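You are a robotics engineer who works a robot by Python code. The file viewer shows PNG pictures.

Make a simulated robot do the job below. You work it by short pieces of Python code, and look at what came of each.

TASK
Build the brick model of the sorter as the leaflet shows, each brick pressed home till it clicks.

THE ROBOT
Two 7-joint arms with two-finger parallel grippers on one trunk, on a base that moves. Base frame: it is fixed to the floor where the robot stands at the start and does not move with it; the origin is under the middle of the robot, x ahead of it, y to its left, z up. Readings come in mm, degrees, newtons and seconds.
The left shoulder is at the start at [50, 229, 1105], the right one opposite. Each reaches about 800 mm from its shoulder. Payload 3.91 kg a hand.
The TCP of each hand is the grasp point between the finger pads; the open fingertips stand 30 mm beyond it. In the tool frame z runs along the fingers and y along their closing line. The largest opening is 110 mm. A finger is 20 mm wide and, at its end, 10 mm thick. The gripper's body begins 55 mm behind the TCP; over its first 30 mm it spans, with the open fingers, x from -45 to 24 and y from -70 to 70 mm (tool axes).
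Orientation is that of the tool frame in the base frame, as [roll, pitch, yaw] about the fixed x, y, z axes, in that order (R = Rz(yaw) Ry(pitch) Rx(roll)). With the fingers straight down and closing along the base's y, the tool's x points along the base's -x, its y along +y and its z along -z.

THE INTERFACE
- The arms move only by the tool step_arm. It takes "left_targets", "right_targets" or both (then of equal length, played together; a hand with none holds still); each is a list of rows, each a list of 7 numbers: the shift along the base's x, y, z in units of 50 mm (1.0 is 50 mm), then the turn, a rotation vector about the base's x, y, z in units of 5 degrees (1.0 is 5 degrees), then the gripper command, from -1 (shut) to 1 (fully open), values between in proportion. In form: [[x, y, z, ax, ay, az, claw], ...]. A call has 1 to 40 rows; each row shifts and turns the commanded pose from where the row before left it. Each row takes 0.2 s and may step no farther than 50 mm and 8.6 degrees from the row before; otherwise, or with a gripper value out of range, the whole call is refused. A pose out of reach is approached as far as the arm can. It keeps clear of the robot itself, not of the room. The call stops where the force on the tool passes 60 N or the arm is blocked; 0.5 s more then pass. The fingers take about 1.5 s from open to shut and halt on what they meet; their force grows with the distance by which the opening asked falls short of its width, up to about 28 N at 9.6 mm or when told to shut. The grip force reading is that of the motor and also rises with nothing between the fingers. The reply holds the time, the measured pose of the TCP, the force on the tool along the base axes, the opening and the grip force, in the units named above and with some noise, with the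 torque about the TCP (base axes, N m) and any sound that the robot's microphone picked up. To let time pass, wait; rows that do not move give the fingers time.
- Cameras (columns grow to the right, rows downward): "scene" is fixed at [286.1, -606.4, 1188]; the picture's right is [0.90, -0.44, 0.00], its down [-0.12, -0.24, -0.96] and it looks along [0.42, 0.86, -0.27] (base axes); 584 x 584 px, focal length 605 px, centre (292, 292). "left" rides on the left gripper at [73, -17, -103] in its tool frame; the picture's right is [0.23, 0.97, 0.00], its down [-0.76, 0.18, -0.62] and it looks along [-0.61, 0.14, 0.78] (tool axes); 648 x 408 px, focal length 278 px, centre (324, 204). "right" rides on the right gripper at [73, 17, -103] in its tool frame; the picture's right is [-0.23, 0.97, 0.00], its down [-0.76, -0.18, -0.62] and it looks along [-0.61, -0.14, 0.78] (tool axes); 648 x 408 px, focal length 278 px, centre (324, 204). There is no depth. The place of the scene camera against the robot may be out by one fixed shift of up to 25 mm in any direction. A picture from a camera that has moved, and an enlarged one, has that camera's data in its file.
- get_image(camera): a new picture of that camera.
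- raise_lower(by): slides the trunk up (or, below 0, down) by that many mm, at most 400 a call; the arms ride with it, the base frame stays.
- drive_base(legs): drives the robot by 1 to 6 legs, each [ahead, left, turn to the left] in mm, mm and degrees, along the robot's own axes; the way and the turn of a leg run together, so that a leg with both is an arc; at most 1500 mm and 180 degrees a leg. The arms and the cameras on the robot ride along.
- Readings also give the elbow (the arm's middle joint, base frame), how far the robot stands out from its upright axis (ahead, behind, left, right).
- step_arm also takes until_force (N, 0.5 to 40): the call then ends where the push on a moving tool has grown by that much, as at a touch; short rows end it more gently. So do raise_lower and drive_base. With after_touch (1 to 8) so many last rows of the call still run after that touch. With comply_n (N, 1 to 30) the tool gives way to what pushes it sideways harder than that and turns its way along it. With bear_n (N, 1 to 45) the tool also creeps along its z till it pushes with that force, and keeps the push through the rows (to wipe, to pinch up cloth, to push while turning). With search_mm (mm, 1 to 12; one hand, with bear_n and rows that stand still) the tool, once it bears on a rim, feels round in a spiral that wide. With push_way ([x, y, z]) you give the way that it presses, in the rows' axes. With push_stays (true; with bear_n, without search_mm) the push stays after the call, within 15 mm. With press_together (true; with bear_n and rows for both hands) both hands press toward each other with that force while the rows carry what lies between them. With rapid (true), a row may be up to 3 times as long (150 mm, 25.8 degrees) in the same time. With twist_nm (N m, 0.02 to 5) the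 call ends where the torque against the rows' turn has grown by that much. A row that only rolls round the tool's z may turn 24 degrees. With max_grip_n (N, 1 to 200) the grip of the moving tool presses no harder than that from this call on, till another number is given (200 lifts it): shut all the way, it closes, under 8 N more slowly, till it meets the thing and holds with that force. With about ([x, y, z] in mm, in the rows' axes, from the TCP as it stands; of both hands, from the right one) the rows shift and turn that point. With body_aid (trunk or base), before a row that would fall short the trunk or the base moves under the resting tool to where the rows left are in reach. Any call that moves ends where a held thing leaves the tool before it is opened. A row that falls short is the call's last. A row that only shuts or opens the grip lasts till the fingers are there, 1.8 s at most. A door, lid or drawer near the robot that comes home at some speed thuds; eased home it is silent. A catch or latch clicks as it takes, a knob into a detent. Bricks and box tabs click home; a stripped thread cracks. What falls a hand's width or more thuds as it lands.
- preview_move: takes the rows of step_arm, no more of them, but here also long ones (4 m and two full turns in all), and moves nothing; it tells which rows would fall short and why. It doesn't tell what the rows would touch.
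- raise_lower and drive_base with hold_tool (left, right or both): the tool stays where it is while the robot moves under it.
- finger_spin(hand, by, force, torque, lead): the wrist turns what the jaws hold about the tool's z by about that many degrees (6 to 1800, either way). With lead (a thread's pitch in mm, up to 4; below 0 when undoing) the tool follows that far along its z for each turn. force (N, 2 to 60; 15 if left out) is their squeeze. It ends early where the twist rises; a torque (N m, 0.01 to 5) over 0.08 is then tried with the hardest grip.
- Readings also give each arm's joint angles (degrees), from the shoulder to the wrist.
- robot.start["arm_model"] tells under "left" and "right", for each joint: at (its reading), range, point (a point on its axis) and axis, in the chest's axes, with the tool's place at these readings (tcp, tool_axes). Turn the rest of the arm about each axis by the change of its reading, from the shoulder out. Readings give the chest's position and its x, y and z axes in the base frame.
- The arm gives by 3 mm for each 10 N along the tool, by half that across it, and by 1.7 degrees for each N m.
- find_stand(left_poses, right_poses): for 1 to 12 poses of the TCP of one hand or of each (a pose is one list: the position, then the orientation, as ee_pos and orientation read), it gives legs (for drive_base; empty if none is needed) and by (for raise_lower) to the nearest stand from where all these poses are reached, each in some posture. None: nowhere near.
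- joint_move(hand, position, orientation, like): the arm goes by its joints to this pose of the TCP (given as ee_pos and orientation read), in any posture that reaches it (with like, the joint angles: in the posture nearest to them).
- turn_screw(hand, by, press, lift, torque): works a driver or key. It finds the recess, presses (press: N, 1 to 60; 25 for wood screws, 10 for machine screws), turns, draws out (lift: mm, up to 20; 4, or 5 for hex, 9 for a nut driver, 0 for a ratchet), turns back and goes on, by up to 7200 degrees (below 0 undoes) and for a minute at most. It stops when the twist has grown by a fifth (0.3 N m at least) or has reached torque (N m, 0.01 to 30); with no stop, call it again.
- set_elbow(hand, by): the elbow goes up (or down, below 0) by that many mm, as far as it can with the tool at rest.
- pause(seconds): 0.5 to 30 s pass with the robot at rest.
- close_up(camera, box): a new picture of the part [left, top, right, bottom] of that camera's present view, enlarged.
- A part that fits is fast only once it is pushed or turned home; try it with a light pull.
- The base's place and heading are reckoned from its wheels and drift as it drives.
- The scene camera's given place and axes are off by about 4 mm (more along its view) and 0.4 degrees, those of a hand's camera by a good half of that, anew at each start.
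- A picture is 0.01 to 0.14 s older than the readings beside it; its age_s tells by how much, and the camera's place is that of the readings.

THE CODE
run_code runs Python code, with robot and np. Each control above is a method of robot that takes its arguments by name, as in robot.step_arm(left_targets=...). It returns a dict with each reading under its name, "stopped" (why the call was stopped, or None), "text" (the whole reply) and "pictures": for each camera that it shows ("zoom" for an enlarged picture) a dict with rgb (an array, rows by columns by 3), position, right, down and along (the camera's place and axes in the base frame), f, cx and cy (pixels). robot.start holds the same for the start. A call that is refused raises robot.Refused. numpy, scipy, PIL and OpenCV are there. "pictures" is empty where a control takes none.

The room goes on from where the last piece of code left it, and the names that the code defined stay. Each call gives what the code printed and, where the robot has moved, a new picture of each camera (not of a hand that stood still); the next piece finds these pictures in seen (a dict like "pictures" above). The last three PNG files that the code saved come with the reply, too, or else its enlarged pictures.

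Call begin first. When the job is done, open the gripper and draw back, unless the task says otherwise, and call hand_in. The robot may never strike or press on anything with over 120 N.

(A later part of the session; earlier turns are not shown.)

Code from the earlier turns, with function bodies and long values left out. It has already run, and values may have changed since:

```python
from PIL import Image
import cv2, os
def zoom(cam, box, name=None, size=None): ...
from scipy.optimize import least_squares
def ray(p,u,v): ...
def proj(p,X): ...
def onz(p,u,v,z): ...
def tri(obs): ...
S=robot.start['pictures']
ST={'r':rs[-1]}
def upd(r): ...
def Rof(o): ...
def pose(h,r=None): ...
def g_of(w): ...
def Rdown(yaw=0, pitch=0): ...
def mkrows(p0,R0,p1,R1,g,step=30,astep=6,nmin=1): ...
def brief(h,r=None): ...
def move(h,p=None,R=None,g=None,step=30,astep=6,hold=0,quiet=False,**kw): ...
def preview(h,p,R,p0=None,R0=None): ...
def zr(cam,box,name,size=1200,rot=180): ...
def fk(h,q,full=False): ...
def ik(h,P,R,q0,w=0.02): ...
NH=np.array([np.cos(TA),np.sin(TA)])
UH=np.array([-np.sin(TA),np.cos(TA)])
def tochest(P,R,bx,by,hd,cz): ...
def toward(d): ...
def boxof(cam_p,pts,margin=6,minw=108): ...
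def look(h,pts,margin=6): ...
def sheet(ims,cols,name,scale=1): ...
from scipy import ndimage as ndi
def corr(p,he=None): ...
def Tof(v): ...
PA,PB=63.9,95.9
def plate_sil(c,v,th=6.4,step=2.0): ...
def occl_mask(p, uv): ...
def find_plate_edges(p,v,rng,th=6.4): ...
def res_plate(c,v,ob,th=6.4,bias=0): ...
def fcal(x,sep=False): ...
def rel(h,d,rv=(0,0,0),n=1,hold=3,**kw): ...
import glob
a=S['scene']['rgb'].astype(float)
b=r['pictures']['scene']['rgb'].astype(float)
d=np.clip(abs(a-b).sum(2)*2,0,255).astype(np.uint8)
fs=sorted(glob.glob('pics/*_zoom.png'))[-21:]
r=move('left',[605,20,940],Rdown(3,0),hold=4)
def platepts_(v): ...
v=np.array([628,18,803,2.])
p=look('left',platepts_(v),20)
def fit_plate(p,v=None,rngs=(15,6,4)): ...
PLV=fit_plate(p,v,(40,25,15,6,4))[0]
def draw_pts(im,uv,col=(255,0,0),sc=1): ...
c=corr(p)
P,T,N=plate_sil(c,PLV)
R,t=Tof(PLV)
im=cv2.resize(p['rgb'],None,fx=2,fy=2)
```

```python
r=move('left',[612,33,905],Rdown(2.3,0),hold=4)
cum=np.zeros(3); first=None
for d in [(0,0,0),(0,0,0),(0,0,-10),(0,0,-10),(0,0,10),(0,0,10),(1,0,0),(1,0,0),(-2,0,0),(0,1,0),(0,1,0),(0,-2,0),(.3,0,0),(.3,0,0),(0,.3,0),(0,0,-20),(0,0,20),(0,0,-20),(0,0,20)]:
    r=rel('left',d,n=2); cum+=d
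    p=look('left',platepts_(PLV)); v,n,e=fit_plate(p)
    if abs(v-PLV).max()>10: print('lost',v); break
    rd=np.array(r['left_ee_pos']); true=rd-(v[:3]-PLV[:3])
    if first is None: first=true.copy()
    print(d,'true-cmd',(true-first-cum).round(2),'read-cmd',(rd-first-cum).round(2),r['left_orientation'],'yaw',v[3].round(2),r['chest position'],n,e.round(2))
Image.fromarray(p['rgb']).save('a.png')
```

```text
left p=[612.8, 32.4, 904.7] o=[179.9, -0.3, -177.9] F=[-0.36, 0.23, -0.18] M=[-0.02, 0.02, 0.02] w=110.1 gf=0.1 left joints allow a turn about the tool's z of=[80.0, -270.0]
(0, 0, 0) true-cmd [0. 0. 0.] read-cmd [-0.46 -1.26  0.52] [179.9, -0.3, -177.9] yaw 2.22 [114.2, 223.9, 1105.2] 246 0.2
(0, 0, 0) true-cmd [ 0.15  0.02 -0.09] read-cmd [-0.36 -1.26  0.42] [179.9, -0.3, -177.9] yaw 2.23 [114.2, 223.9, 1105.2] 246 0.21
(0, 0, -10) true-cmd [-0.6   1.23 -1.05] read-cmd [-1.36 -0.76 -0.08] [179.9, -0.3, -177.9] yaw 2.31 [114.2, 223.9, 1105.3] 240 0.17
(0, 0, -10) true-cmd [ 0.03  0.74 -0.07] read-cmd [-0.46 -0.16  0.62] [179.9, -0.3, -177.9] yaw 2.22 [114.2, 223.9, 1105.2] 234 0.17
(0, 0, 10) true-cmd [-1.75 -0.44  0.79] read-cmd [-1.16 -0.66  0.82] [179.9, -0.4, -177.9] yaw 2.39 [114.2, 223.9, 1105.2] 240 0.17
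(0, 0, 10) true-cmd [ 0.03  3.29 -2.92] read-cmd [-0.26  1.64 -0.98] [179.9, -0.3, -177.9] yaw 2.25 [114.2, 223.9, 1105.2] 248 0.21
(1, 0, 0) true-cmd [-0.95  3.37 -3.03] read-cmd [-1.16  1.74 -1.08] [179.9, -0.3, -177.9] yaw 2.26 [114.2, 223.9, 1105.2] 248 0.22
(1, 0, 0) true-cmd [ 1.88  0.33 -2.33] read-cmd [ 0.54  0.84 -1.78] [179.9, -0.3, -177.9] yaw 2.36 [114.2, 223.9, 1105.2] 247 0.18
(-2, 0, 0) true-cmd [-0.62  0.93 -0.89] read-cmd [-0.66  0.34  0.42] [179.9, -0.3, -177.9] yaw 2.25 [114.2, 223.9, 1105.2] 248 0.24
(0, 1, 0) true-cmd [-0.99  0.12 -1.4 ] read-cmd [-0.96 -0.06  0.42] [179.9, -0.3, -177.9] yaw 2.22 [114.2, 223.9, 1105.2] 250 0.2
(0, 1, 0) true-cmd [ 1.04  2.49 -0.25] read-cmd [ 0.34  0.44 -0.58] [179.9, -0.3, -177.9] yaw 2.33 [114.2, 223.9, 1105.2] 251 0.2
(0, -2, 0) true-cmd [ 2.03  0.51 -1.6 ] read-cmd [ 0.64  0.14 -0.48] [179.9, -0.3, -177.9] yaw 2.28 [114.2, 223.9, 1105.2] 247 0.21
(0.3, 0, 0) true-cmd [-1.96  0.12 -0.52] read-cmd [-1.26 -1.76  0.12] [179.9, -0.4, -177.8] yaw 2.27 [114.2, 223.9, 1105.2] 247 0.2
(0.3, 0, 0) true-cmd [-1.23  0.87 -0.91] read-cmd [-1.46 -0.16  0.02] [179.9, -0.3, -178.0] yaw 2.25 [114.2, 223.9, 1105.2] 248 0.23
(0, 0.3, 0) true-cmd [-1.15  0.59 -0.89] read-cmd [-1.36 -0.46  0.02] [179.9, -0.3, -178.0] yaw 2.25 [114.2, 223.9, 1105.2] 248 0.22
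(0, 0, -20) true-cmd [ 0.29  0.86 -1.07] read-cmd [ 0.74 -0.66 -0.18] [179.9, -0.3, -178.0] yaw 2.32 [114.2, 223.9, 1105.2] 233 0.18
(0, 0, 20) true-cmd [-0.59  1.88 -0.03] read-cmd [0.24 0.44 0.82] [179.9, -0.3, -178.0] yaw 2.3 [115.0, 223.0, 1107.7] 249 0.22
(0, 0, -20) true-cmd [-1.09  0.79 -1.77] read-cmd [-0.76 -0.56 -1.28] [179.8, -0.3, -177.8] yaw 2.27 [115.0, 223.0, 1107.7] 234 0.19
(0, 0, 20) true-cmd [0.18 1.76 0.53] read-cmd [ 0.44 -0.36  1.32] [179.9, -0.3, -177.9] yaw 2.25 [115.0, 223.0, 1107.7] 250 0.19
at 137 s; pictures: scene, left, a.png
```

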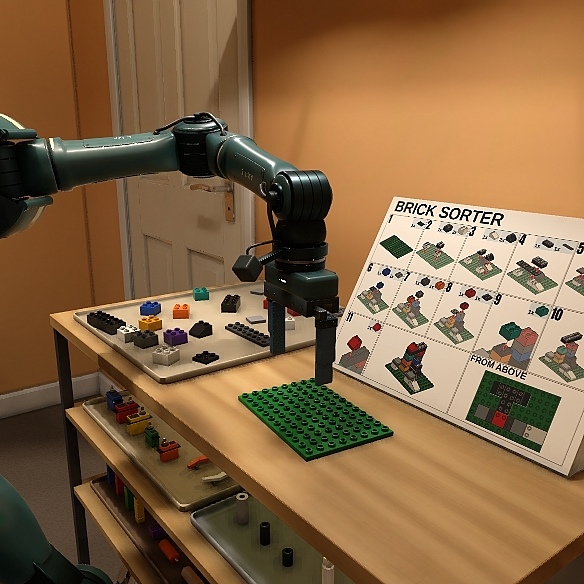

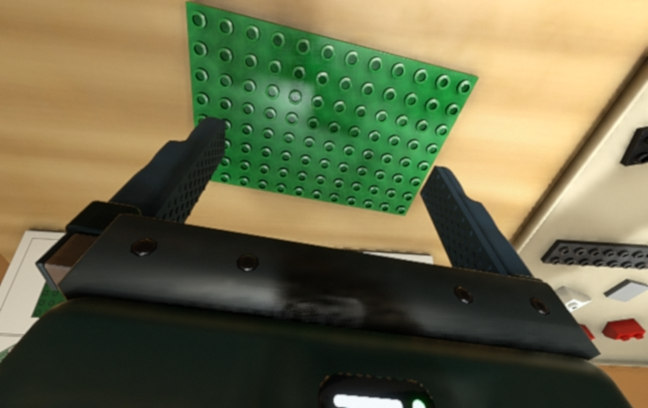

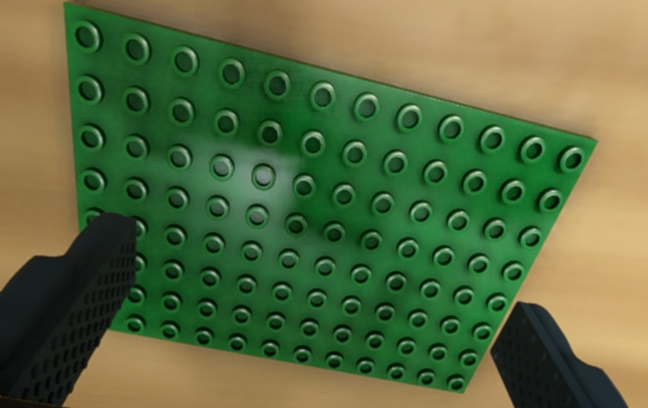

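```python
cum=np.zeros(3); first=None; LOG=[]
for d in [(0,0,0),(0,0,0),(0,0,-10),(0,0,-10),(0,0,10),(0,0,10),(1,0,0),(1,0,0),(-2,0,0),(0,1,0),(0,1,0),(0,-2,0),(.3,0,0),(.3,0,0),(0,.3,0),(0,0,-20),(0,0,20),(0,0,-20),(0,0,20)]:
    r=rel('left',d,n=2); cum+=d
    p=look('left',platepts_(PLV)); v,n,e=fit_plate(p); LOG.append((cum.copy(),r,p,v))
    if abs(v-PLV).max()>10: print('lost',v); break
    rd=np.array(r['left_ee_pos']); true=p['position']-(v[:3]-PLV[:3])
    if first is None: first=true.copy(); rd0=rd; c0=p['position']
    print(d,'true-cmd',(true-first-cum).round(2),'read-cmd',(rd-rd0-cum).round(2),'cam-cmd',(p['position']-c0-cum).round(2),'step cam',(r['pictures']['left']['position']-c0-cum).round(2) if 'left' in r['pictures'] else None,p['along'])
Image.fromarray(p['rgb']).save('a.png')
```

```text
(0, 0, 0) true-cmd [0. 0. 0.] read-cmd [0. 0. 0.] cam-cmd [0. 0. 0.] step cam None [ 0.598  0.165 -0.784]
(0, 0, 0) true-cmd [0.08 0.04 0.06] read-cmd [0.1 0.  0. ] cam-cmd [0.1 0.  0. ] step cam None [ 0.598  0.165 -0.784]
(0, 0, -10) true-cmd [0.01 0.22 0.67] read-cmd [-0.2  0.4  0. ] cam-cmd [-0.7  1.1  1.4] step cam None [ 0.597  0.164 -0.785]
(0, 0, -10) true-cmd [-1.18  0.73 -0.34] read-cmd [-0.9  2.4 -1.8] cam-cmd [-1.3  1.2  0.3] step cam None [ 0.598  0.164 -0.784]
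(0, 0, 10) true-cmd [-1.17 -0.76 -0.74] read-cmd [-2.8 -0.1 -2.3] cam-cmd [-0.8 -0.1 -0.8] step cam None [ 0.597  0.167 -0.785]
(0, 0, 10) true-cmd [ 0.04 -0.68 -0.1 ] read-cmd [-1.4  1.1 -2.9] cam-cmd [-0.9  0.6  0.4] step cam None [ 0.596  0.165 -0.786]
(1, 0, 0) true-cmd [-0.38 -1.19 -0.46] read-cmd [-0.9 -0.3 -2.8] cam-cmd [-0.5  1.   0.1] step cam None [ 0.597  0.165 -0.785]
(1, 0, 0) true-cmd [ 0.06 -0.74 -0.61] read-cmd [-0.5 -0.1 -2.4] cam-cmd [ 0.3  0.2 -0.2] step cam None [ 0.597  0.165 -0.785]
(-2, 0, 0) true-cmd [-0.48 -1.01  0.34] read-cmd [-1.3  0.4 -0.1] cam-cmd [-1.1  0.6  0.5] step cam None [ 0.598  0.166 -0.785]
(0, 1, 0) true-cmd [ 0.08 -0.83  0.39] read-cmd [-0.8 -0.2 -1.7] cam-cmd [-0.3 -0.4  0.1] step cam None [ 0.597  0.165 -0.785]
(0, 1, 0) true-cmd [-0.55 -0.71  0.13] read-cmd [-1.4 -0.4 -0.7] cam-cmd [-1.8  1.   0.2] step cam None [ 0.597  0.166 -0.785]
(0, -2, 0) true-cmd [-0.8   0.2   0.26] read-cmd [-1.3  0.9 -1.7] cam-cmd [-2.1  1.8 -0.1] step cam None [ 0.597  0.164 -0.785]
(0.3, 0, 0) true-cmd [ 0.04 -0.04  0.3 ] read-cmd [-1.9  0.2 -1.4] cam-cmd [-0.9  1.1 -0.9] step cam None [ 0.597  0.163 -0.786]
(0.3, 0, 0) true-cmd [-0.35 -0.04  0.35] read-cmd [-2.3  0.2 -1.4] cam-cmd [-1.3  1.1 -0.9] step cam None [ 0.597  0.163 -0.786]
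(0, 0.3, 0) true-cmd [-0.31 -0.31  0.33] read-cmd [-2.2 -0.1 -1.4] cam-cmd [-1.3  0.8 -0.9] step cam None [ 0.597  0.163 -0.786]
(0, 0, -20) true-cmd [-1.65 -0.78 -1.06] read-cmd [-1.7  0.2 -2.3] cam-cmd [-2.1  0.5 -0.8] step cam None [ 0.598  0.167 -0.784]
(0, 0, 20) true-cmd [-0.88  0.93 -0.05] read-cmd [-2.4  1.4 -1.1] cam-cmd [-2.1  2.2 -0.5] step cam None [ 0.597  0.165 -0.785]
(0, 0, -20) true-cmd [-1.14  0.33  0.27] read-cmd [-1.3  1.6 -0.9] cam-cmd [-1.8  1.4 -0.2] step cam None [ 0.596  0.165 -0.786]
(0, 0, 20) true-cmd [-0.93  1.46  0.24] read-cmd [-2.7  1.6 -0.3] cam-cmd [-1.7  1.8  0.2] step cam None [ 0.597  0.164 -0.785]
at 158 s; pictures: scene, a.png
```

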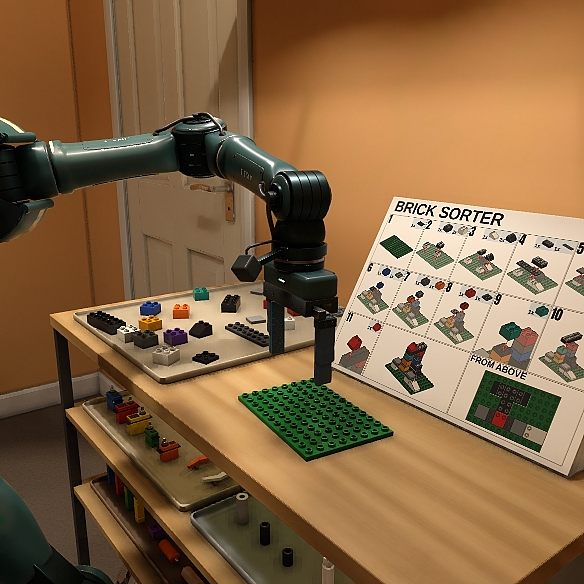

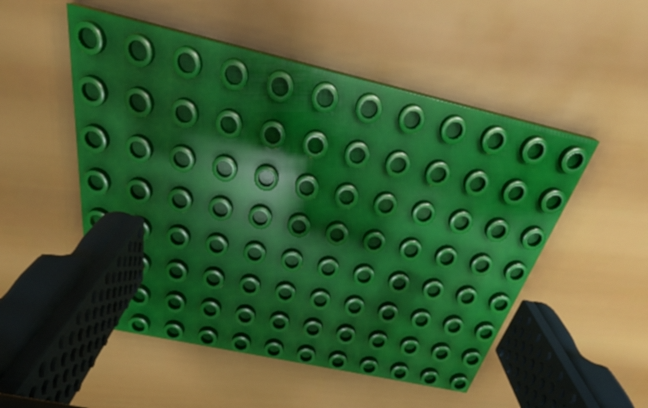

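```python
from scipy.spatial import ConvexHull
GEO=dict(sr=4.75,sh=4.4,hr=3.1,lip=6.4)
def mkpart(nx,ny,hp,kind='brick'):
    a=nx*8-0.1;b=ny*8-0.1;H=hp*6.4
    if kind=='slope':
        prof=[(-a,0),(a,0),(a,GEO['lip']),(-nx*8+16,H),(-a,H)]
        studs=[(-nx*8+8,(j-(ny-1)/2)*16) for j in range(ny)]
    else:
        prof=[(-a,0),(a,0),(a,H),(-a,H)]
        studs=[] if kind=='tile' else [((i-(nx-1)/2)*16,(j-(ny-1)/2)*16) for i in range(nx) for j in range(ny)]
    n=len(prof); planes=[]; edges=[]
    for k in range(n):
        p,q=np.array(prof[k]),np.array(prof[(k+1)%n]); d=(q-p)/np.linalg.norm(q-p); nn=np.array([d[1],0,-d[0]])
        planes.append((nn,nn@[p[0],0,p[1]]))
    planes+=[(np.array([0,1.,0]),b),(np.array([0,-1.,0]),b)]
    for k in range(n):
        p,q=prof[k],prof[(k+1)%n]
        edges.append(([p[0],b,p[1]],[q[0],b,q[1]],k,n)); edges.append(([p[0],-b,p[1]],[q[0],-b,q[1]],k,n+1))
        edges.append(([p[0],-b,p[1]],[p[0],b,p[1]],k,(k-1)%n))
    return dict(nx=nx,ny=ny,H=H,a=a,b=b,kind=kind,studs=np.array(studs).reshape(-1,2),N=np.array([p[0] for p in planes]),D=np.array([p[1] for p in planes]),edges=edges)
def blocked(part,co,P,eps=0.15):
    # is the segment from P (local) to the camera co cut by the part?
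    d=co-P; L=np.linalg.norm(d,axis=1); d=d/L[:,None]
    den=d@part['N'].T; num=(part['D']-eps)-P@part['N'].T
    with np.errstate(divide='ignore',invalid='ignore'):
        t=num/den
    t0=np.where(den<0,t,0).max(1); t1=np.where(den>0,t,1e9).min(1)
    m=(np.maximum(t0,0)<np.minimum(t1,L))&~((den==0)&(num<0)).any(1)
    if len(part['studs']):
        dz=np.where(abs(d[:,2])<1e-6,1e-6,d[:,2])
        ta=np.maximum((part['H']-P[:,2])/dz,0); tb=(part['H']+GEO['sh']-eps-P[:,2])/dz
        ok=tb>ta
        if ok.any():
            A=P[ok,:2]+d[ok,:2]*ta[ok,None]; V=d[ok,:2]*(tb-ta)[ok,None]
            W=part['studs'][None]-A[:,None]; s=np.clip((W*V[:,None]).sum(2)/((V*V).sum(1)[:,None]+1e-9),0,1)
            dist=np.linalg.norm(W-s[...,None]*V[:,None],axis=2); mm=np.zeros(len(P),bool); mm[ok]=(dist<GEO['sr']+0.3).any(1); m|=mm
    return m
def samples(part,co,step=1.5,studs=True,nc=14):
    vis=part['N']@co-part['D']>0; P=[];T=[];K=[]
    for p,q,f1,f2 in part['edges']:
        if not(vis[f1] or vis[f2]): continue
        p,q=np.array(p),np.array(q); L=np.linalg.norm(q-p); n=max(2,int((L-2)/step)+1)
        for s in np.linspace(1,L-1,n): P.append(p+(q-p)*s/L);T.append((q-p)/L);K.append(1 if vis[f1] and vis[f2] else 0)
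    if studs:
        for sx,sy in part['studs']:
            for rad,k in ((GEO['sr'],2),(GEO['hr'],3)):
                for a in np.arange(nc)*2*np.pi/nc:
                    P.append([sx+rad*np.cos(a),sy+rad*np.sin(a),part['H']+GEO['sh']]);T.append([-np.sin(a),np.cos(a),0]);K.append(k)
    P,T,K=np.array(P),np.array(T),np.array(K)
    m=~blocked(part,co,P)
    return P[m],T[m],K[m]
def logim(p):
    if 'log' not in p: p['log']=np.log(p['rgb'].astype(np.float32)+25)
    return p['log']
def tensor(p,s0,s1):
    key=('J',s0,s1)
    if key not in p:
        im=cv2.GaussianBlur(logim(p),(0,0),s0); gx=cv2.Sobel(im,cv2.CV_32F,1,0,ksize=3)/8; gy=cv2.Sobel(im,cv2.CV_32F,0,1,ksize=3)/8
        xx,xy,yy=(gx*gx).sum(2),(gx*gy).sum(2),(gy*gy).sum(2); m=np.sqrt(xx+yy); w=1/(m+0.03)**2
        J=np.dstack([xx*w,xy*w,yy*w]); p[key]=cv2.GaussianBlur(J,(0,0),s1) if s1 else J
    return p[key]
def uvn(c,X,TT):
    uv=proj(c,X); tv=proj(c,X+TT*0.3)-uv; tv/=np.linalg.norm(tv,axis=-1,keepdims=True)+1e-12
    return uv,np.stack([tv[...,1],-tv[...,0]],-1)
def coarse(p,part,v0,dxy=12,step=1.0,yaws=None,occ=None):
    c=corr(p); pxmm=c['f']/((np.array(v0[:3])-c['position'])@c['along'])
    J=tensor(p,1.2,round(max(0.5,0.5*step*pxmm),1)); H,W=J.shape[:2]
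    g=np.arange(-dxy,dxy+.01,step); D=np.array([[a,b,0] for a in g for b in g]); best=[]
    for yw in ([v0[3]] if yaws is None else yaws):
        v=np.array(v0,float); v[3]=yw; R,t=Tof(v); P,T,K=samples(part,R.T@(c['position']-t),2.0,nc=10)
        X=P@R.T+t
        if occ is not None: m=~occ(X); X,T=X[m],T[m]
        uv0,n=uvn(c,X,T@R.T); uv=proj(c,X[None]+D[:,None])
        iu=np.clip(uv[...,0].astype(int),0,W-1); iv=np.clip(uv[...,1].astype(int),0,H-1); j=J[iv,iu]
        e=j[...,0]*n[:,0]**2+2*j[...,1]*n[:,0]*n[:,1]+j[...,2]*n[:,1]**2; sc=(2*e-(j[...,0]+j[...,2])*0.7).mean(1)
        k=sc.argmax(); v[:3]+=D[k]; best.append((sc[k],v))
    best.sort(key=lambda b:-b[0]); return best[0][1],best[0][0]
def edge_obs(p,c,X,TT,rng,thr=0.008):
    uv,nv=uvn(c,X,TT); im=logim(p); H,W=im.shape[:2]; s=np.arange(-rng-3,rng+3.01,0.5); tv=np.c_[-nv[:,1],nv[:,0]]
    ok=(uv[:,0]>rng+3)&(uv[:,0]<W-rng-3)&(uv[:,1]>rng+3)&(uv[:,1]<H-rng-3)
    prof=0
    for k in (-1.5,0,1.5):
        pts=(uv[:,None,:]+nv[:,None,:]*s[None,:,None]+tv[:,None,:]*k-0.5).astype(np.float32)
        prof=prof+cv2.remap(p['rgb'].astype(np.float32),pts[...,0],pts[...,1],cv2.INTER_LINEAR,borderMode=cv2.BORDER_REPLICATE)/3
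    g=np.sqrt((ndi.gaussian_filter1d(prof,1.8,axis=1,order=1)**2).sum(2))*2/(prof.mean((1,2))[:,None]+25)
    pk=np.zeros_like(g,bool); pk[:,1:-1]=(g[:,1:-1]>=g[:,:-2])&(g[:,1:-1]>g[:,2:]); pk&=(abs(s)<=rng)[None]
    w=np.where(pk,g*np.exp(-0.5*(s/(0.7*rng))**2),0); i=np.clip(w.argmax(1),1,len(s)-2); a=np.arange(len(i))
    den=g[a,i-1]-2*g[a,i]+g[a,i+1]; off=np.where(den<-1e-9,0.5*(g[a,i-1]-g[a,i+1])/np.minimum(den,-1e-9),0)
    ok&=(w.max(1)>0)&(g[a,i]>thr)
    return ok,uv+nv*(s[i]+off*0.5)[:,None],nv,g[a,i]
def refine(p,part,v0,free=(0,1,3),occ=None,rngs=(2.0,1.0,0.6,0.5),prior=None,wK=(1,1,.4,.4),studs=True):
    c=corr(p); v=np.array(v0,float); free=list(free); pxmm=c['f']/((v[:3]-c['position'])@c['along'])
    for rg in rngs:
        R,t=Tof(v); P,T,K=samples(part,R.T@(c['position']-t),studs=studs); X=P@R.T+t
        if occ is not None: m=~occ(X); P,T,K,X=P[m],T[m],K[m],X[m]
        ok,uv,nv,g=edge_obs(p,c,X,T@R.T,max(2,rg*pxmm)); P,uv,nv,w=P[ok],uv[ok],nv[ok],np.array(wK)[K[ok]]*np.minimum(1,g[ok]/0.04)**.5
        def f(x):
            u=v.copy(); u[free]=x; R,t=Tof(u); r=((proj(c,P@R.T+t)-uv)*nv).sum(1)/pxmm*w
            return r if prior is None else np.r_[r,((u-v0)*prior)[free]]
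        s=least_squares(f,v[free],loss='cauchy',f_scale=rg/4); v[free]=s.x
    return v,dict(n=int(ok.sum()),frac=round(float(ok.mean()),2),med=round(float(np.median(abs(s.fun[:len(w)]/w))),3))
def overlay(p,items,sc=2,occ=None,studs=True):
    c=corr(p); im=cv2.resize(p['rgb'],None,fx=sc,fy=sc,interpolation=cv2.INTER_CUBIC)
    im=(255*(im/255.)**0.75).astype(np.uint8)
    for part,v,*col in items:
        R,t=Tof(v); P,T,K=samples(part,R.T@(c['position']-t),studs=studs); X=P@R.T+t
        if occ is not None: X=X[~occ(X)]
        draw_pts(im,proj(c,X),col[0] if col else (255,0,255),sc)
    return im
B22=mkpart(2,2,3);P22=mkpart(2,2,1);T22=mkpart(2,2,1,'tile');S22=mkpart(2,2,3,'slope');S32=mkpart(3,2,3,'slope');B42=mkpart(4,2,3);B62=mkpart(6,2,3);P82=mkpart(8,2,1)
r=move('left',[605,33,1000],Rdown(3,0))
r=move('left',[560,420,1000],Rdown(10,0))
print(r['left_joint angles'])
```

```text
left p=[605.3, 31.4, 997.5] o=[-179.4, -0.1, -176.7] F=[0.3, 0.5, -0.5] M=[-0.03, 0.03, 0.0] w=110.1 gf=0.1 left joints allow a turn about the tool's z of=[80.0, -270.0]
left p=[560.5, 421.8, 1002.4] o=[179.8, 0.4, -170.3] F=[-0.4, 0.6, -0.4] M=[0.06, -0.01, 0.0] w=110.1 gf=0.0 left joints allow a turn about the tool's z of=[60.0, -280.0]
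[119.7, 105.8, -94.5, 131.5, -79.8, 113.3, -106.6]
at 162 s; pictures: scene, left
```

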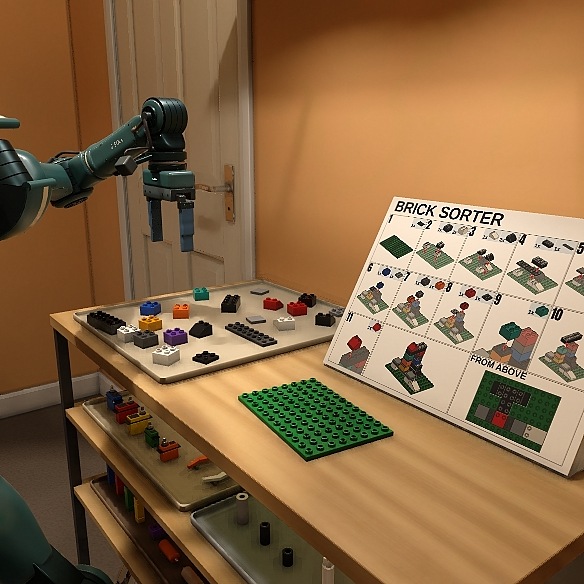

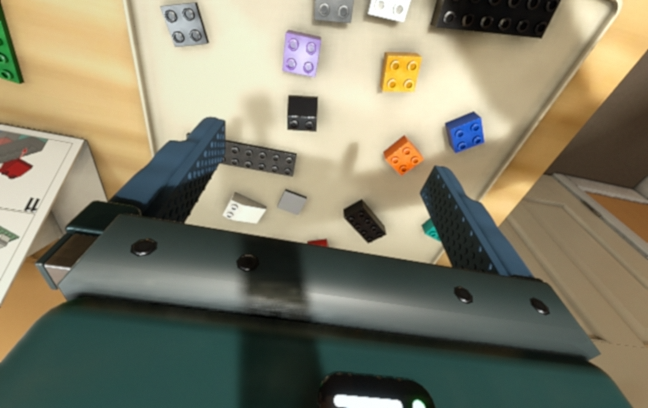

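```python
def corners(part,v,m=0):
    R,t=Tof(v); return np.array([[a*(part['a']+m),b*(part['b']+m),z] for a in(-1,1) for b in(-1,1) for z in(0,part['H']+5)])@R.T+t
full=dict(seen['left']); full['hand']='left'; cf=corr(full)
ims=[];TZ=800; V1={}
for name,part,(u,vv),hz,yaws in [('yel',B22,(402,70),20,np.arange(0,90,3)),('blue',B22,(466,130),20,np.arange(0,90,3)),('org',B22,(405,153),20,np.arange(0,90,3)),('bs1',S22,(303,112),12,np.arange(0,360,3)),('ws',S32,(243,207),10,np.arange(0,360,3)),('t1',T22,(292,201),6,np.arange(0,90,3))]:
    X=onz(cf,u,vv,TZ+hz); v=np.array([X[0],X[1],TZ,0])
    p=look('left',corners(part,v,10),0)
    v,sc_=coarse(p,part,v,8,1.0,yaws); v,info=refine(p,part,v,(0,1,2,3)); print(name,v,round(sc_,2),info); V1[name]=(p,part,v)
    ims.append(overlay(p,[(part,v)],1))
sheet(ims,3,'a.png')
```

```text
yel [527.685 484.925 798.316  20.587] 0.62 {'n': 266, 'frac': 0.99, 'med': 0.083}
blue [554.16  586.739 797.486  48.316] 0.61 {'n': 263, 'frac': 0.99, 'med': 0.057}
org [605.472 538.368 797.921  68.179] 0.59 {'n': 259, 'frac': 0.97, 'med': 0.087}
bs1 [603.439 410.491 797.559 198.954] 0.64 {'n': 220, 'frac': 1.0, 'med': 0.038}
ws [762.79  383.038 798.47   79.06 ] 0.54 {'n': 230, 'frac': 0.91, 'med': 0.064}
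t1 [729.625 439.333 796.662  86.968] 0.55 {'n': 129, 'frac': 1.0, 'med': 0.038}
at 162 s; pictures: a.png
```

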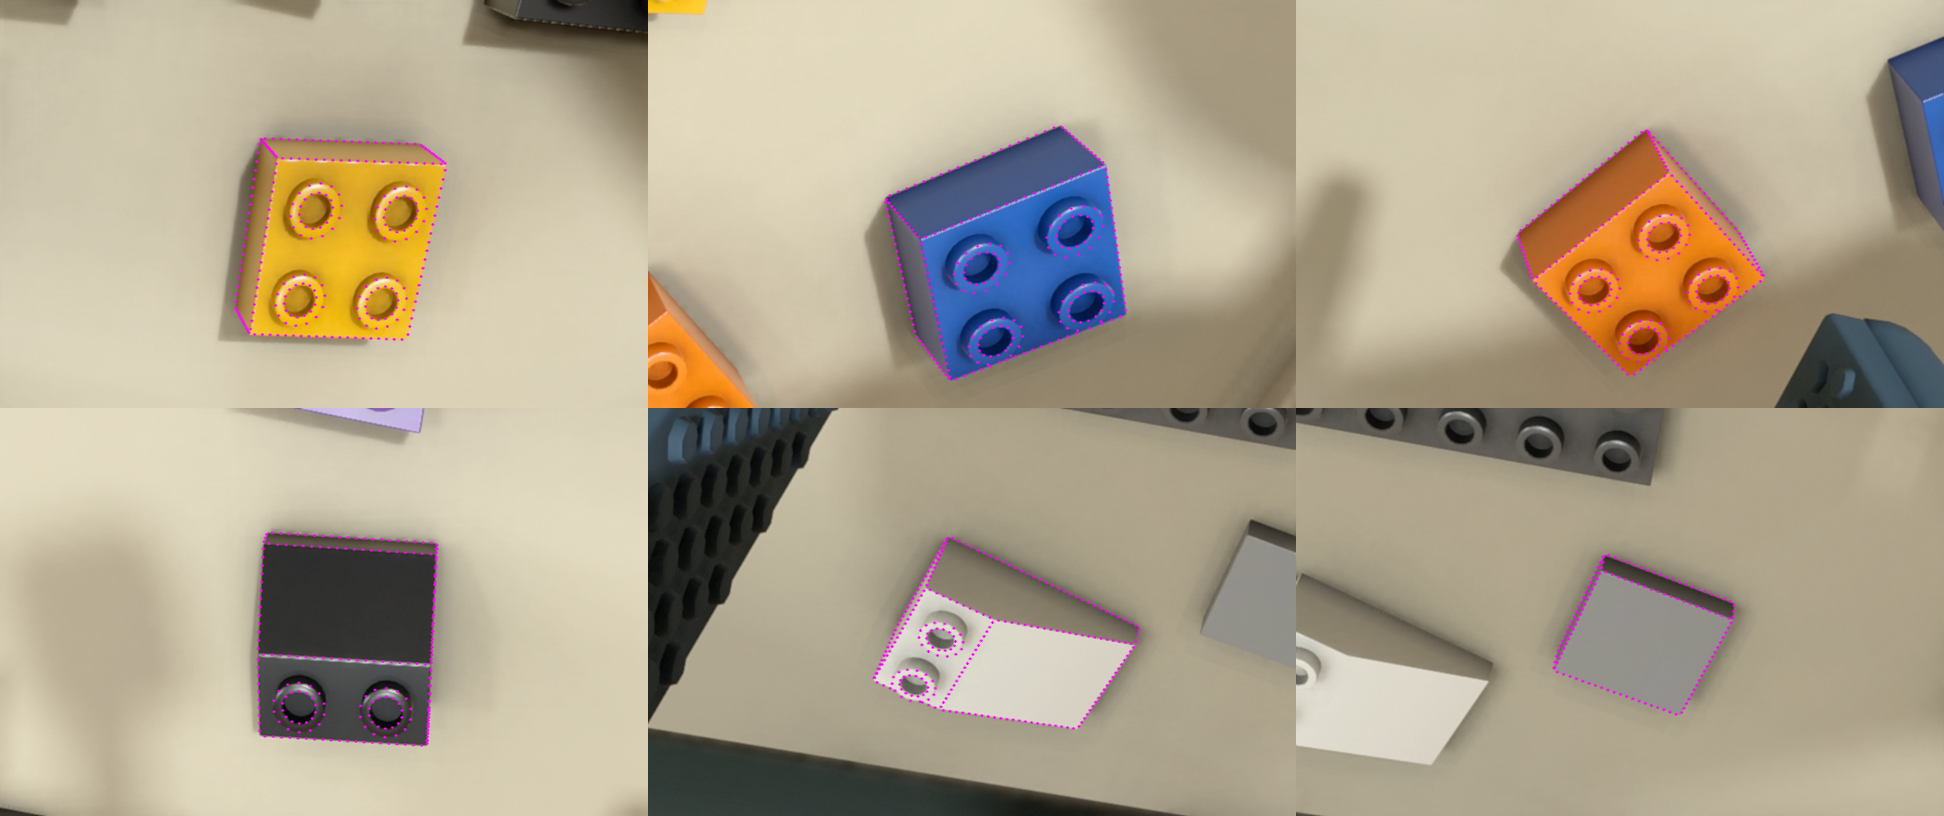

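```python
TZ=798.0
PARTS=dict(b26=B62,w1=B22,dg=B22,w2=B22,yel=B22,blue=B22,pur=B22,org=B22,teal=B22,bs1=S22,bp=P22,b24=B42,p28=P82,t1=T22,t2=T22,rs=S22,red=B22,blk=B22,ws=S32,bs2=S22,gp=P22)
POS={k:np.r_[v[2][:2],TZ,v[2][3]] for k,v in V1.items()}
def survey(lst,full,name='a.png'):
    full=dict(full); full['hand']='left'; cf=corr(full); ims=[]
    for k,(u,vv) in lst.items():
        part=PARTS[k]; X=onz(cf,u,vv,TZ+part['H']*0.75); v=np.array([X[0],X[1],TZ,0])
        m=part['a']-part['b']; pts=np.array([X+[a*(part['a']+10),b*(part['a']+10),0] for a in(-1,1) for b in(-1,1)])
        p=look('left',pts,0)
        sym=360 if part['kind']=='slope' else (90 if part['nx']==2 else 180)
        v,sc_=coarse(p,part,v,9,1.0,np.arange(0,sym,2.5)); v,info=refine(p,part,v,(0,1,2,3)); 
        v2,info=refine(p,part,np.r_[v[:2],TZ,v[3]],(0,1,3)); print(k,v,v2,round(sc_,2),info); POS[k]=v2
        ims.append(overlay(p,[(part,v)],1))
    sheet(ims,3,name,0.8)
survey(dict(pur=(302,52),bp=(184,22),b24=(365,220)),seen['left'])
print(preview('left',[760,470,980],Rdown(10,5)))
r=move('left',[760,470,980],Rdown(10,5),hold=3)
print(r['left_joint angles'])
```

```text
pur [549.685 390.256 796.17   11.669] [549.229 390.352 798.     12.   ] 0.53 {'n': 236, 'frac': 1.0, 'med': 0.113}
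bp [570.203 282.276 794.512  27.49 ] [569.519 283.451 798.     27.58 ] 0.58 {'n': 239, 'frac': 0.99, 'med': 0.084}
b24 [719.001 547.211 796.145  59.481] [717.607 546.155 798.     59.347] 0.64 {'n': 435, 'frac': 0.99, 'med': 0.122}
every row is in reach
left p=[761.1, 468.8, 978.1] o=[180.0, 4.6, -169.9] F=[0.35, 0.31, -0.15] M=[0.02, 0.01, 0.01] w=110.1 gf=0.1 left joints allow a turn about the tool's z of=[30.0, -300.0]
[105.7, 88.5, -94.8, 87.0, -93.5, 97.7, -136.1]
at 164 s; pictures: scene, left, a.png
```

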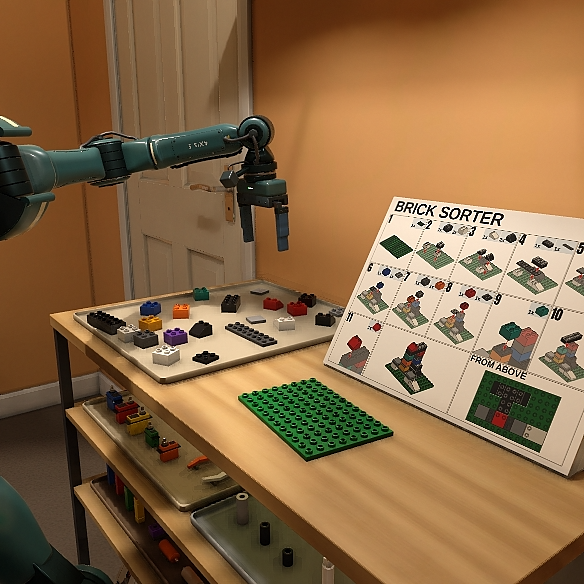

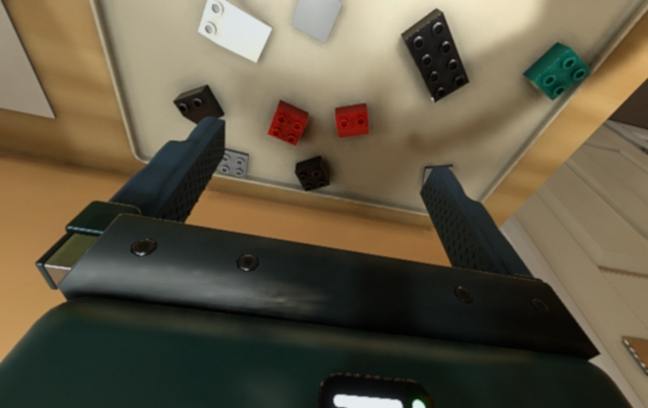

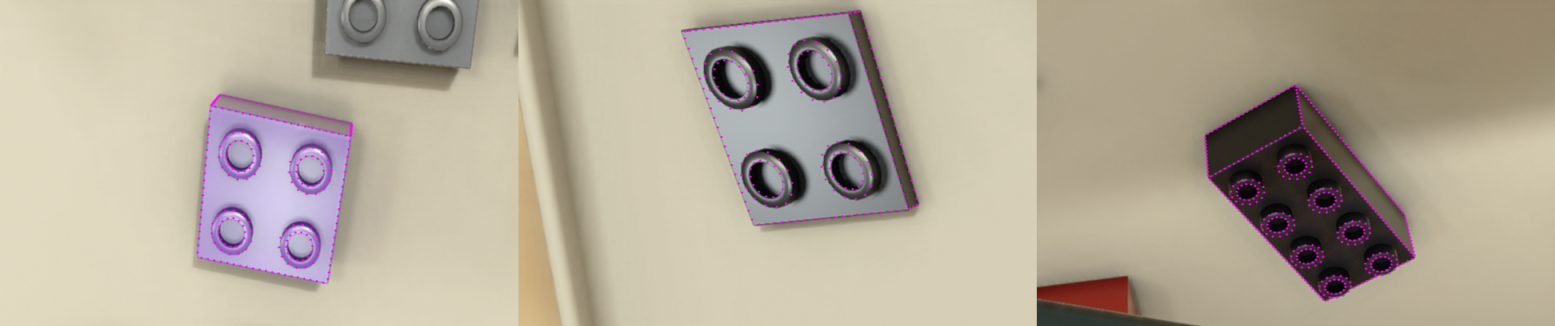

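```python
survey(dict(bs2=(199,102),red=(289,123),rs=(352,120),blk=(313,174),teal=(558,72)),seen['left'],'a.png')
print(preview('left',[800,490,975],Rdown(10,14)))
r=move('left',[800,490,975],Rdown(10,14),hold=3)
```

```text
bs2 [846.337 362.003 798.606  40.257] [846.668 361.824 798.     40.252] 0.47 {'n': 223, 'frac': 0.98, 'med': 0.047}
red [827.087 447.96  799.005  87.226] [827.59  447.959 798.     87.245] 0.53 {'n': 263, 'frac': 0.98, 'med': 0.084}
rs [800.675 508.296 801.033  32.658] [801.838 509.044 798.     32.718] 0.5 {'n': 206, 'frac': 1.0, 'med': 0.145}
blk [877.542 494.768 798.096  43.502] [877.608 494.788 798.     43.504] 0.52 {'n': 259, 'frac': 0.98, 'med': 0.061}
teal [686.07  651.244 799.276  80.377] [685.98  652.251 798.     80.53 ] 0.54 {'n': 253, 'frac': 0.97, 'med': 0.121}
every row is in reach
left p=[799.6, 491.3, 977.2] o=[180.0, 13.8, -169.9] F=[0.66, 0.39, -0.25] M=[-0.01, 0.02, -0.01] w=110.1 gf=0.0 left joints allow a turn about the tool's z of=[30.0, -310.0]
at 166 s; pictures: scene, left, a.png
```

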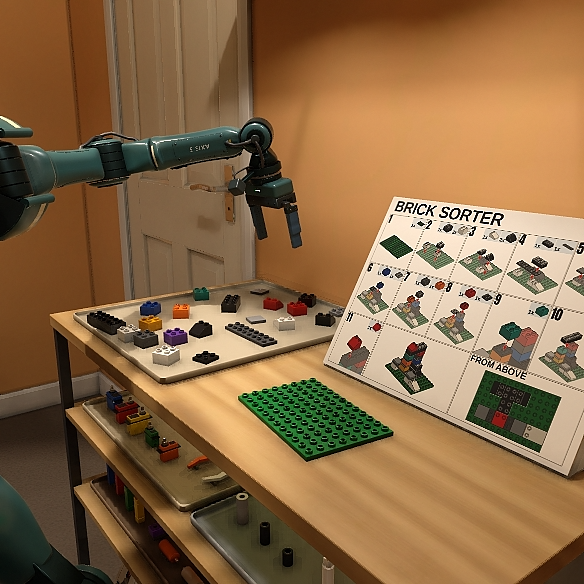

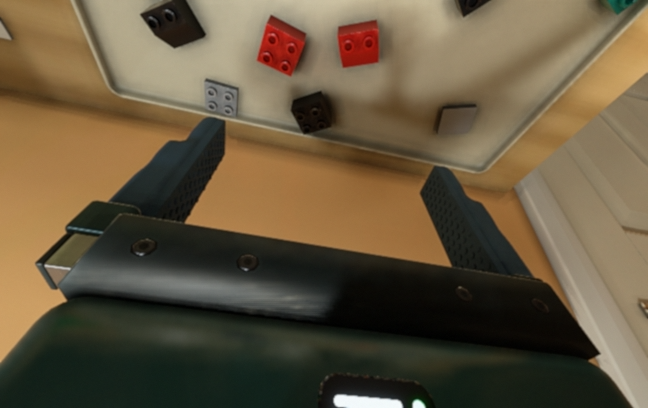

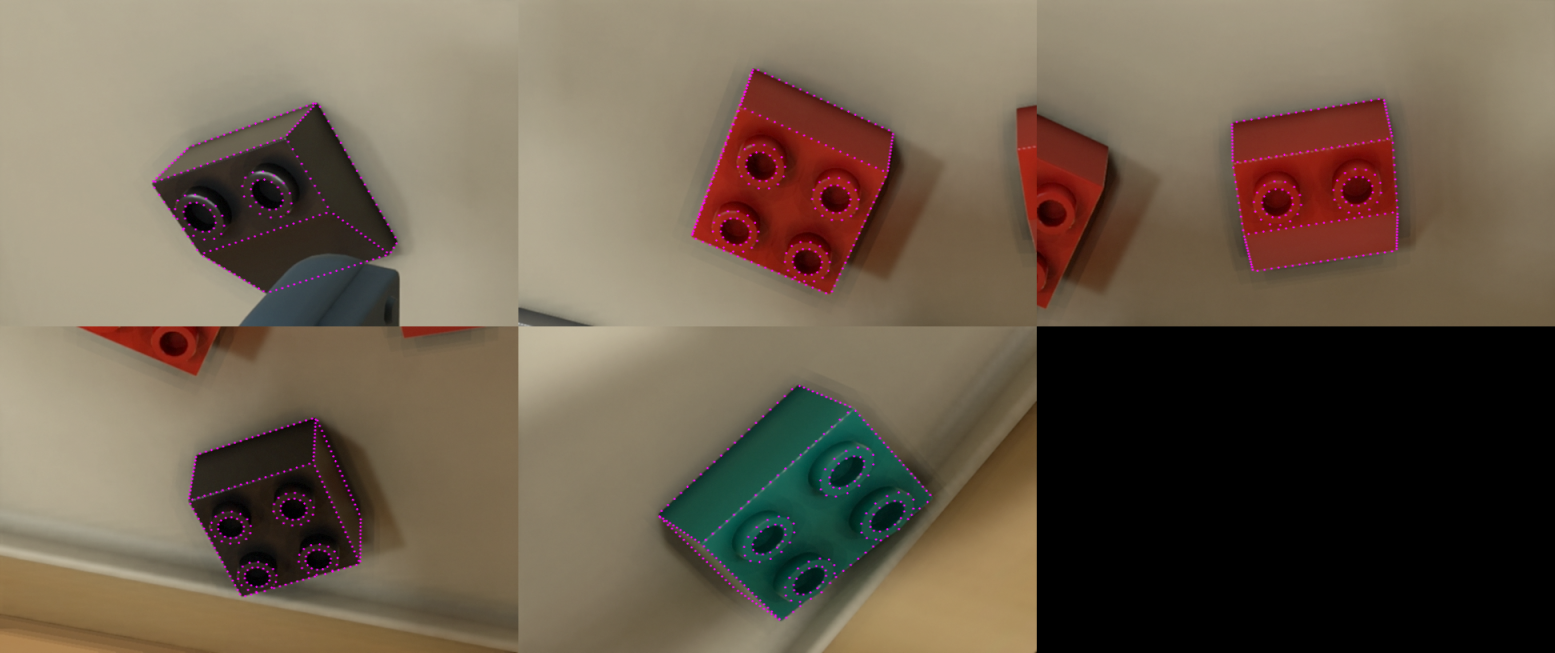

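```python
full=dict(seen['left']); full['hand']='left'; FAR=corr(full)
survey(dict(gp=(222,99),t2=(457,119)),seen['left'],'a.png')
for n,(u,v,z) in dict(wall1=(0,93,797),wall2=(180,112,797),wall3=(330,152,797),wall4=(512,190,797),trayBR=(108,92,806),trayBL=(484,173,806),trayB=(300,135,806),trayL=(620,18,806),trayR=(62,0,806)).items():
    X=onz(FAR,u,v,z); print(n,X,'n=%.0f u=%.0f'%(X[:2]@NH,X[:2]@UH))
print(preview('left',[600,400,960],Rdown(10,0)))
r=move('left',[640,400,975],Rdown(10,0),hold=1)
print(preview('left',[560,440,950],Rdown(100,0)))
print(r['left_joint angles'])
```

```text
gp [902.921 403.761 797.285   6.332] [902.414 403.892 798.      6.326] 0.49 {'n': 235, 'frac': 1.0, 'med': 0.086}
t2 [824.718 635.234 797.457  28.722] [824.508 634.861 798.     28.735] 0.37 {'n': 128, 'frac': 0.99, 'med': 0.054}
wall1 [1000.842  177.62   797.   ] n=1016 u=1
wall2 [942.107 361.726 797.   ] n=991 u=193
wall3 [923.765 534.528 797.   ] n=1003 u=366
wall4 [879.908 781.81  797.   ] n=1002 u=617
trayBR [940.499 295.849 806.   ] n=978 u=128
trayBL [866.419 715.384 806.   ] n=977 u=554
trayB [908.186 491.595 806.   ] n=980 u=326
trayL [702.842 677.193 806.   ] n=810 u=545
trayR [863.731 276.375 806.   ] n=899 u=122
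every row is in reach
left p=[637.4, 398.3, 973.8] o=[179.9, 0.5, -170.0] F=[0.8, -0.4, -0.2] M=[0.01, -0.03, 0.0] w=110.1 gf=0.2 left joints allow a turn about the tool's z of=[60.0, -280.0]
every row is in reach
[101.1, 95.1, -89.1, 116.8, -86.0, 101.0, -112.3]
at 167 s; pictures: scene, left, a.png
```

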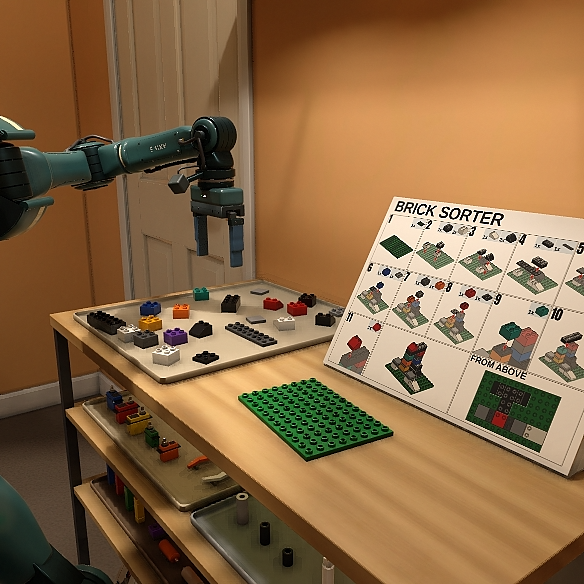

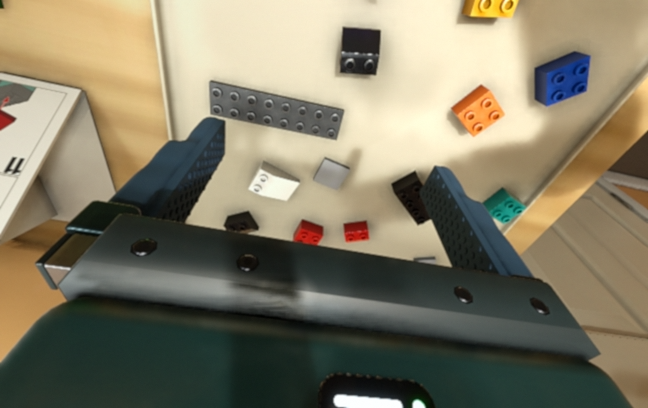

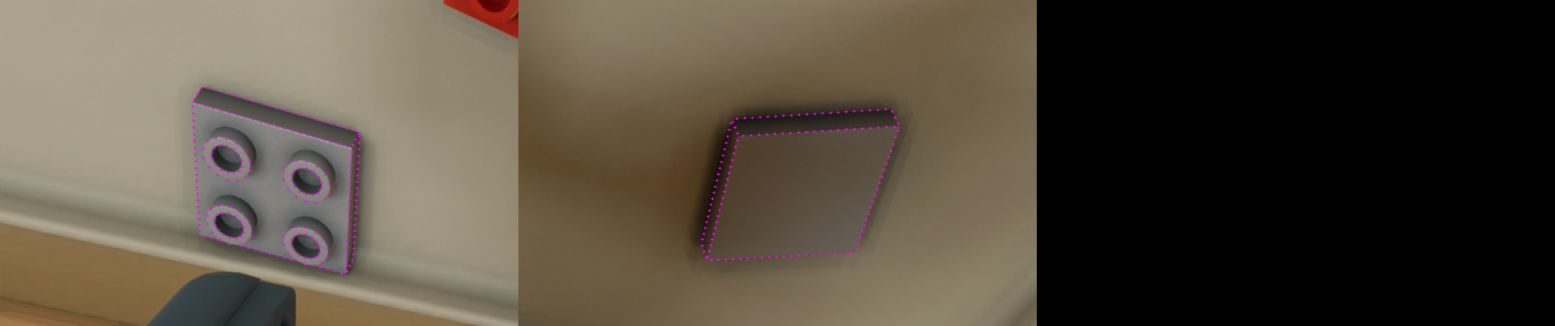

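```python
survey(dict(p28=(278,108)),seen['left'],'a.png')
P=[520,440,960]
print(preview('left',P,Rdown(10,-8)))
r=move('left',P,Rdown(10,-8),hold=3); print(r['left_joint angles'])
```

```text
p28 [682.34  361.487 799.448 100.429] [682.914 361.459 798.    100.42 ] 0.7 {'n': 732, 'frac': 0.98, 'med': 0.169}
every row is in reach
left p=[521.8, 439.5, 962.6] o=[-179.8, -8.2, -170.1] F=[-0.55, 0.13, 0.12] M=[0.02, 0.01, -0.01] w=110.1 gf=0.2 left joints allow a turn about the tool's z of=[60.0, -290.0]
[97.7, 114.6, -85.0, 134.8, -76.1, 103.7, -112.0]
at 169 s; pictures: scene, left, a.png
```

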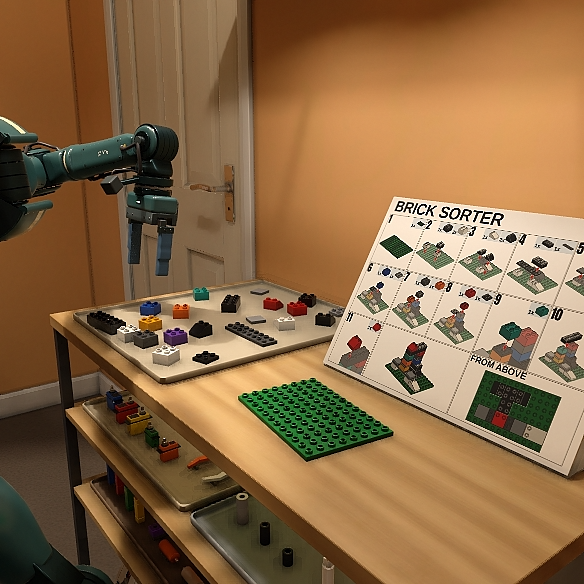

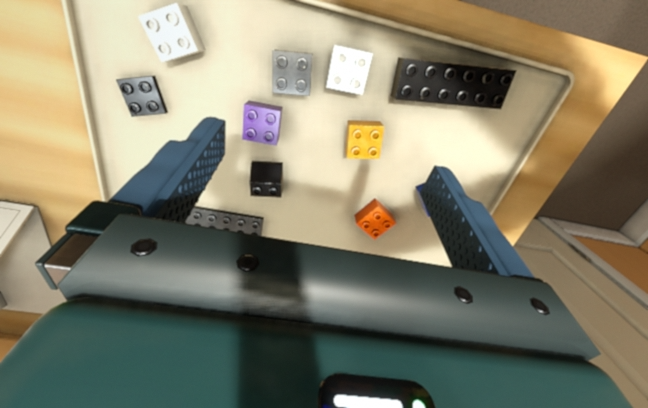

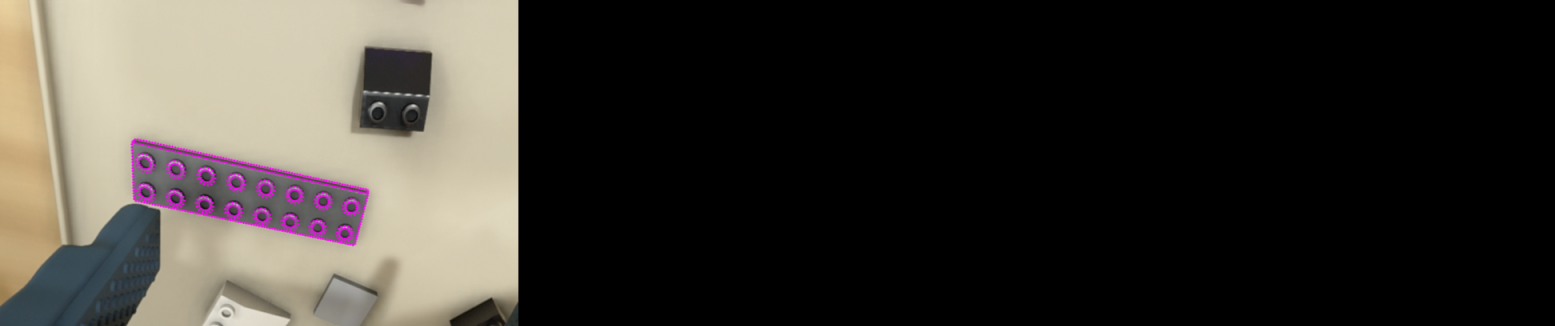

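```python
full=dict(seen['left']); full['hand']='left'; NEAR=corr(full)
survey(dict(w2=(168,33),dg=(291,73),w1=(350,70),b26=(455,84)),seen['left'],'a.png')
for n,(u,v,z) in dict(trayFL=(574,73,806),trayF=(310,3,806),trayR1=(66,0,806),trayR2=(104,190,806),trayL=(495,205,806),tableFL=(647,56,797),tableF=(470,0,797)).items():
    X=onz(NEAR,u,v,z); print(n,X,'n=%.0f u=%.0f'%(X[:2]@NH,X[:2]@UH))
def draw_map(name='b.png',extra=()):
    im=np.full((1000,1200,3),230,np.uint8); s=1.5
    f=lambda X:(int((760-X[1])*s*0.9)+20,int((1000-X[0])*s))
    f=lambda X:(int((740-X[1])*1.4)+20,int((1000-X[0])*1.4))
    def poly(P,col,th=1): cv2.polylines(im,[np.array([f(x) for x in P])],True,col,th)
    poly([n*NH+u*UH for n,u in((496,124),(978,124),(978,552),(496,552))],(120,120,120))
    for k,v in list(POS.items())+[('PL',PLV)]:
        part=PARTS.get(k,dict(a=PA,b=PB)); R,t=Tof(v)
        poly([R@[a*part['a'],b*part['b'],0]+t for a,b in((1,1),(1,-1),(-1,-1),(-1,1))],(0,0,0),2)
        cv2.line(im,f(t),f(t+R@[part['a'],0,0]),(255,0,0),1); cv2.putText(im,k,f(t+[-25,10,0]),0,0.6,(0,0,200),2)
    for P in extra: poly(P,(0,150,0),1)
    Image.fromarray(im[:900]).save(name)
draw_map()
for k,v in POS.items(): print(k,v.round(1))
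r=move('left',g=g_of(44),hold=8)
p=zoom('left',[250,110,410,211],'c.png',1296); p['hand']='left'; FING=p
```

```text
w2 [508.53  305.873 798.785  37.69 ] [508.631 305.537 798.     37.69 ] 0.43 {'n': 248, 'frac': 0.93, 'med': 0.102}
dg [499.232 402.107 795.684  17.93 ] [498.994 402.075 798.     17.776] 0.48 {'n': 268, 'frac': 1.0, 'med': 0.145}
w1 [478.715 445.056 799.159  11.63 ] [478.717 445.163 798.     11.555] 0.56 {'n': 233, 'frac': 0.99, 'med': 0.091}
b26 [454.352 532.557 799.541 107.17 ] [454.188 533.352 798.    107.251] 0.65 {'n': 602, 'frac': 0.97, 'med': 0.227}
trayFL [404.659 630.497 806.   ] n=508 u=551
trayF [447.552 398.268 806.   ] n=510 u=315
trayR1 [517.502 226.479 806.   ] n=549 u=133
trayR2 [680.461 256.552 806.   ] n=715 u=134
trayL [539.471 655.844 806.   ] n=645 u=552
tableFL [366.902 687.774 797.   ] n=481 u=614
tableF [395.152 515.908 797.   ] n=479 u=439
yel [527.7 484.9 798.   20.6]
blue [554.2 586.7 798.   48.3]
org [605.5 538.4 798.   68.2]
bs1 [603.4 410.5 798.  199. ]
ws [762.8 383.  798.   79.1]
t1 [729.6 439.3 798.   87. ]
pur [549.2 390.4 798.   12. ]
bp [569.5 283.5 798.   27.6]
b24 [717.6 546.2 798.   59.3]
bs2 [846.7 361.8 798.   40.3]
red [827.6 448.  798.   87.2]
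rs [801.8 509.  798.   32.7]
blk [877.6 494.8 798.   43.5]
teal [686.  652.3 798.   80.5]
gp [902.4 403.9 798.    6.3]
t2 [824.5 634.9 798.   28.7]
p28 [682.9 361.5 798.  100.4]
w2 [508.6 305.5 798.   37.7]
dg [499.  402.1 798.   17.8]
w1 [478.7 445.2 798.   11.6]
b26 [454.2 533.4 798.  107.3]
left p=[521.9, 439.4, 962.5] o=[-179.8, -8.2, -170.1] F=[0.13, 0.05, -0.06] M=[-0.01, 0.02, -0.01] w=43.6 gf=0.1 left joints allow a turn about the tool's z of=[60.0, -290.0]
at 172 s; pictures: scene, left, a.png, b.png, c.png
```

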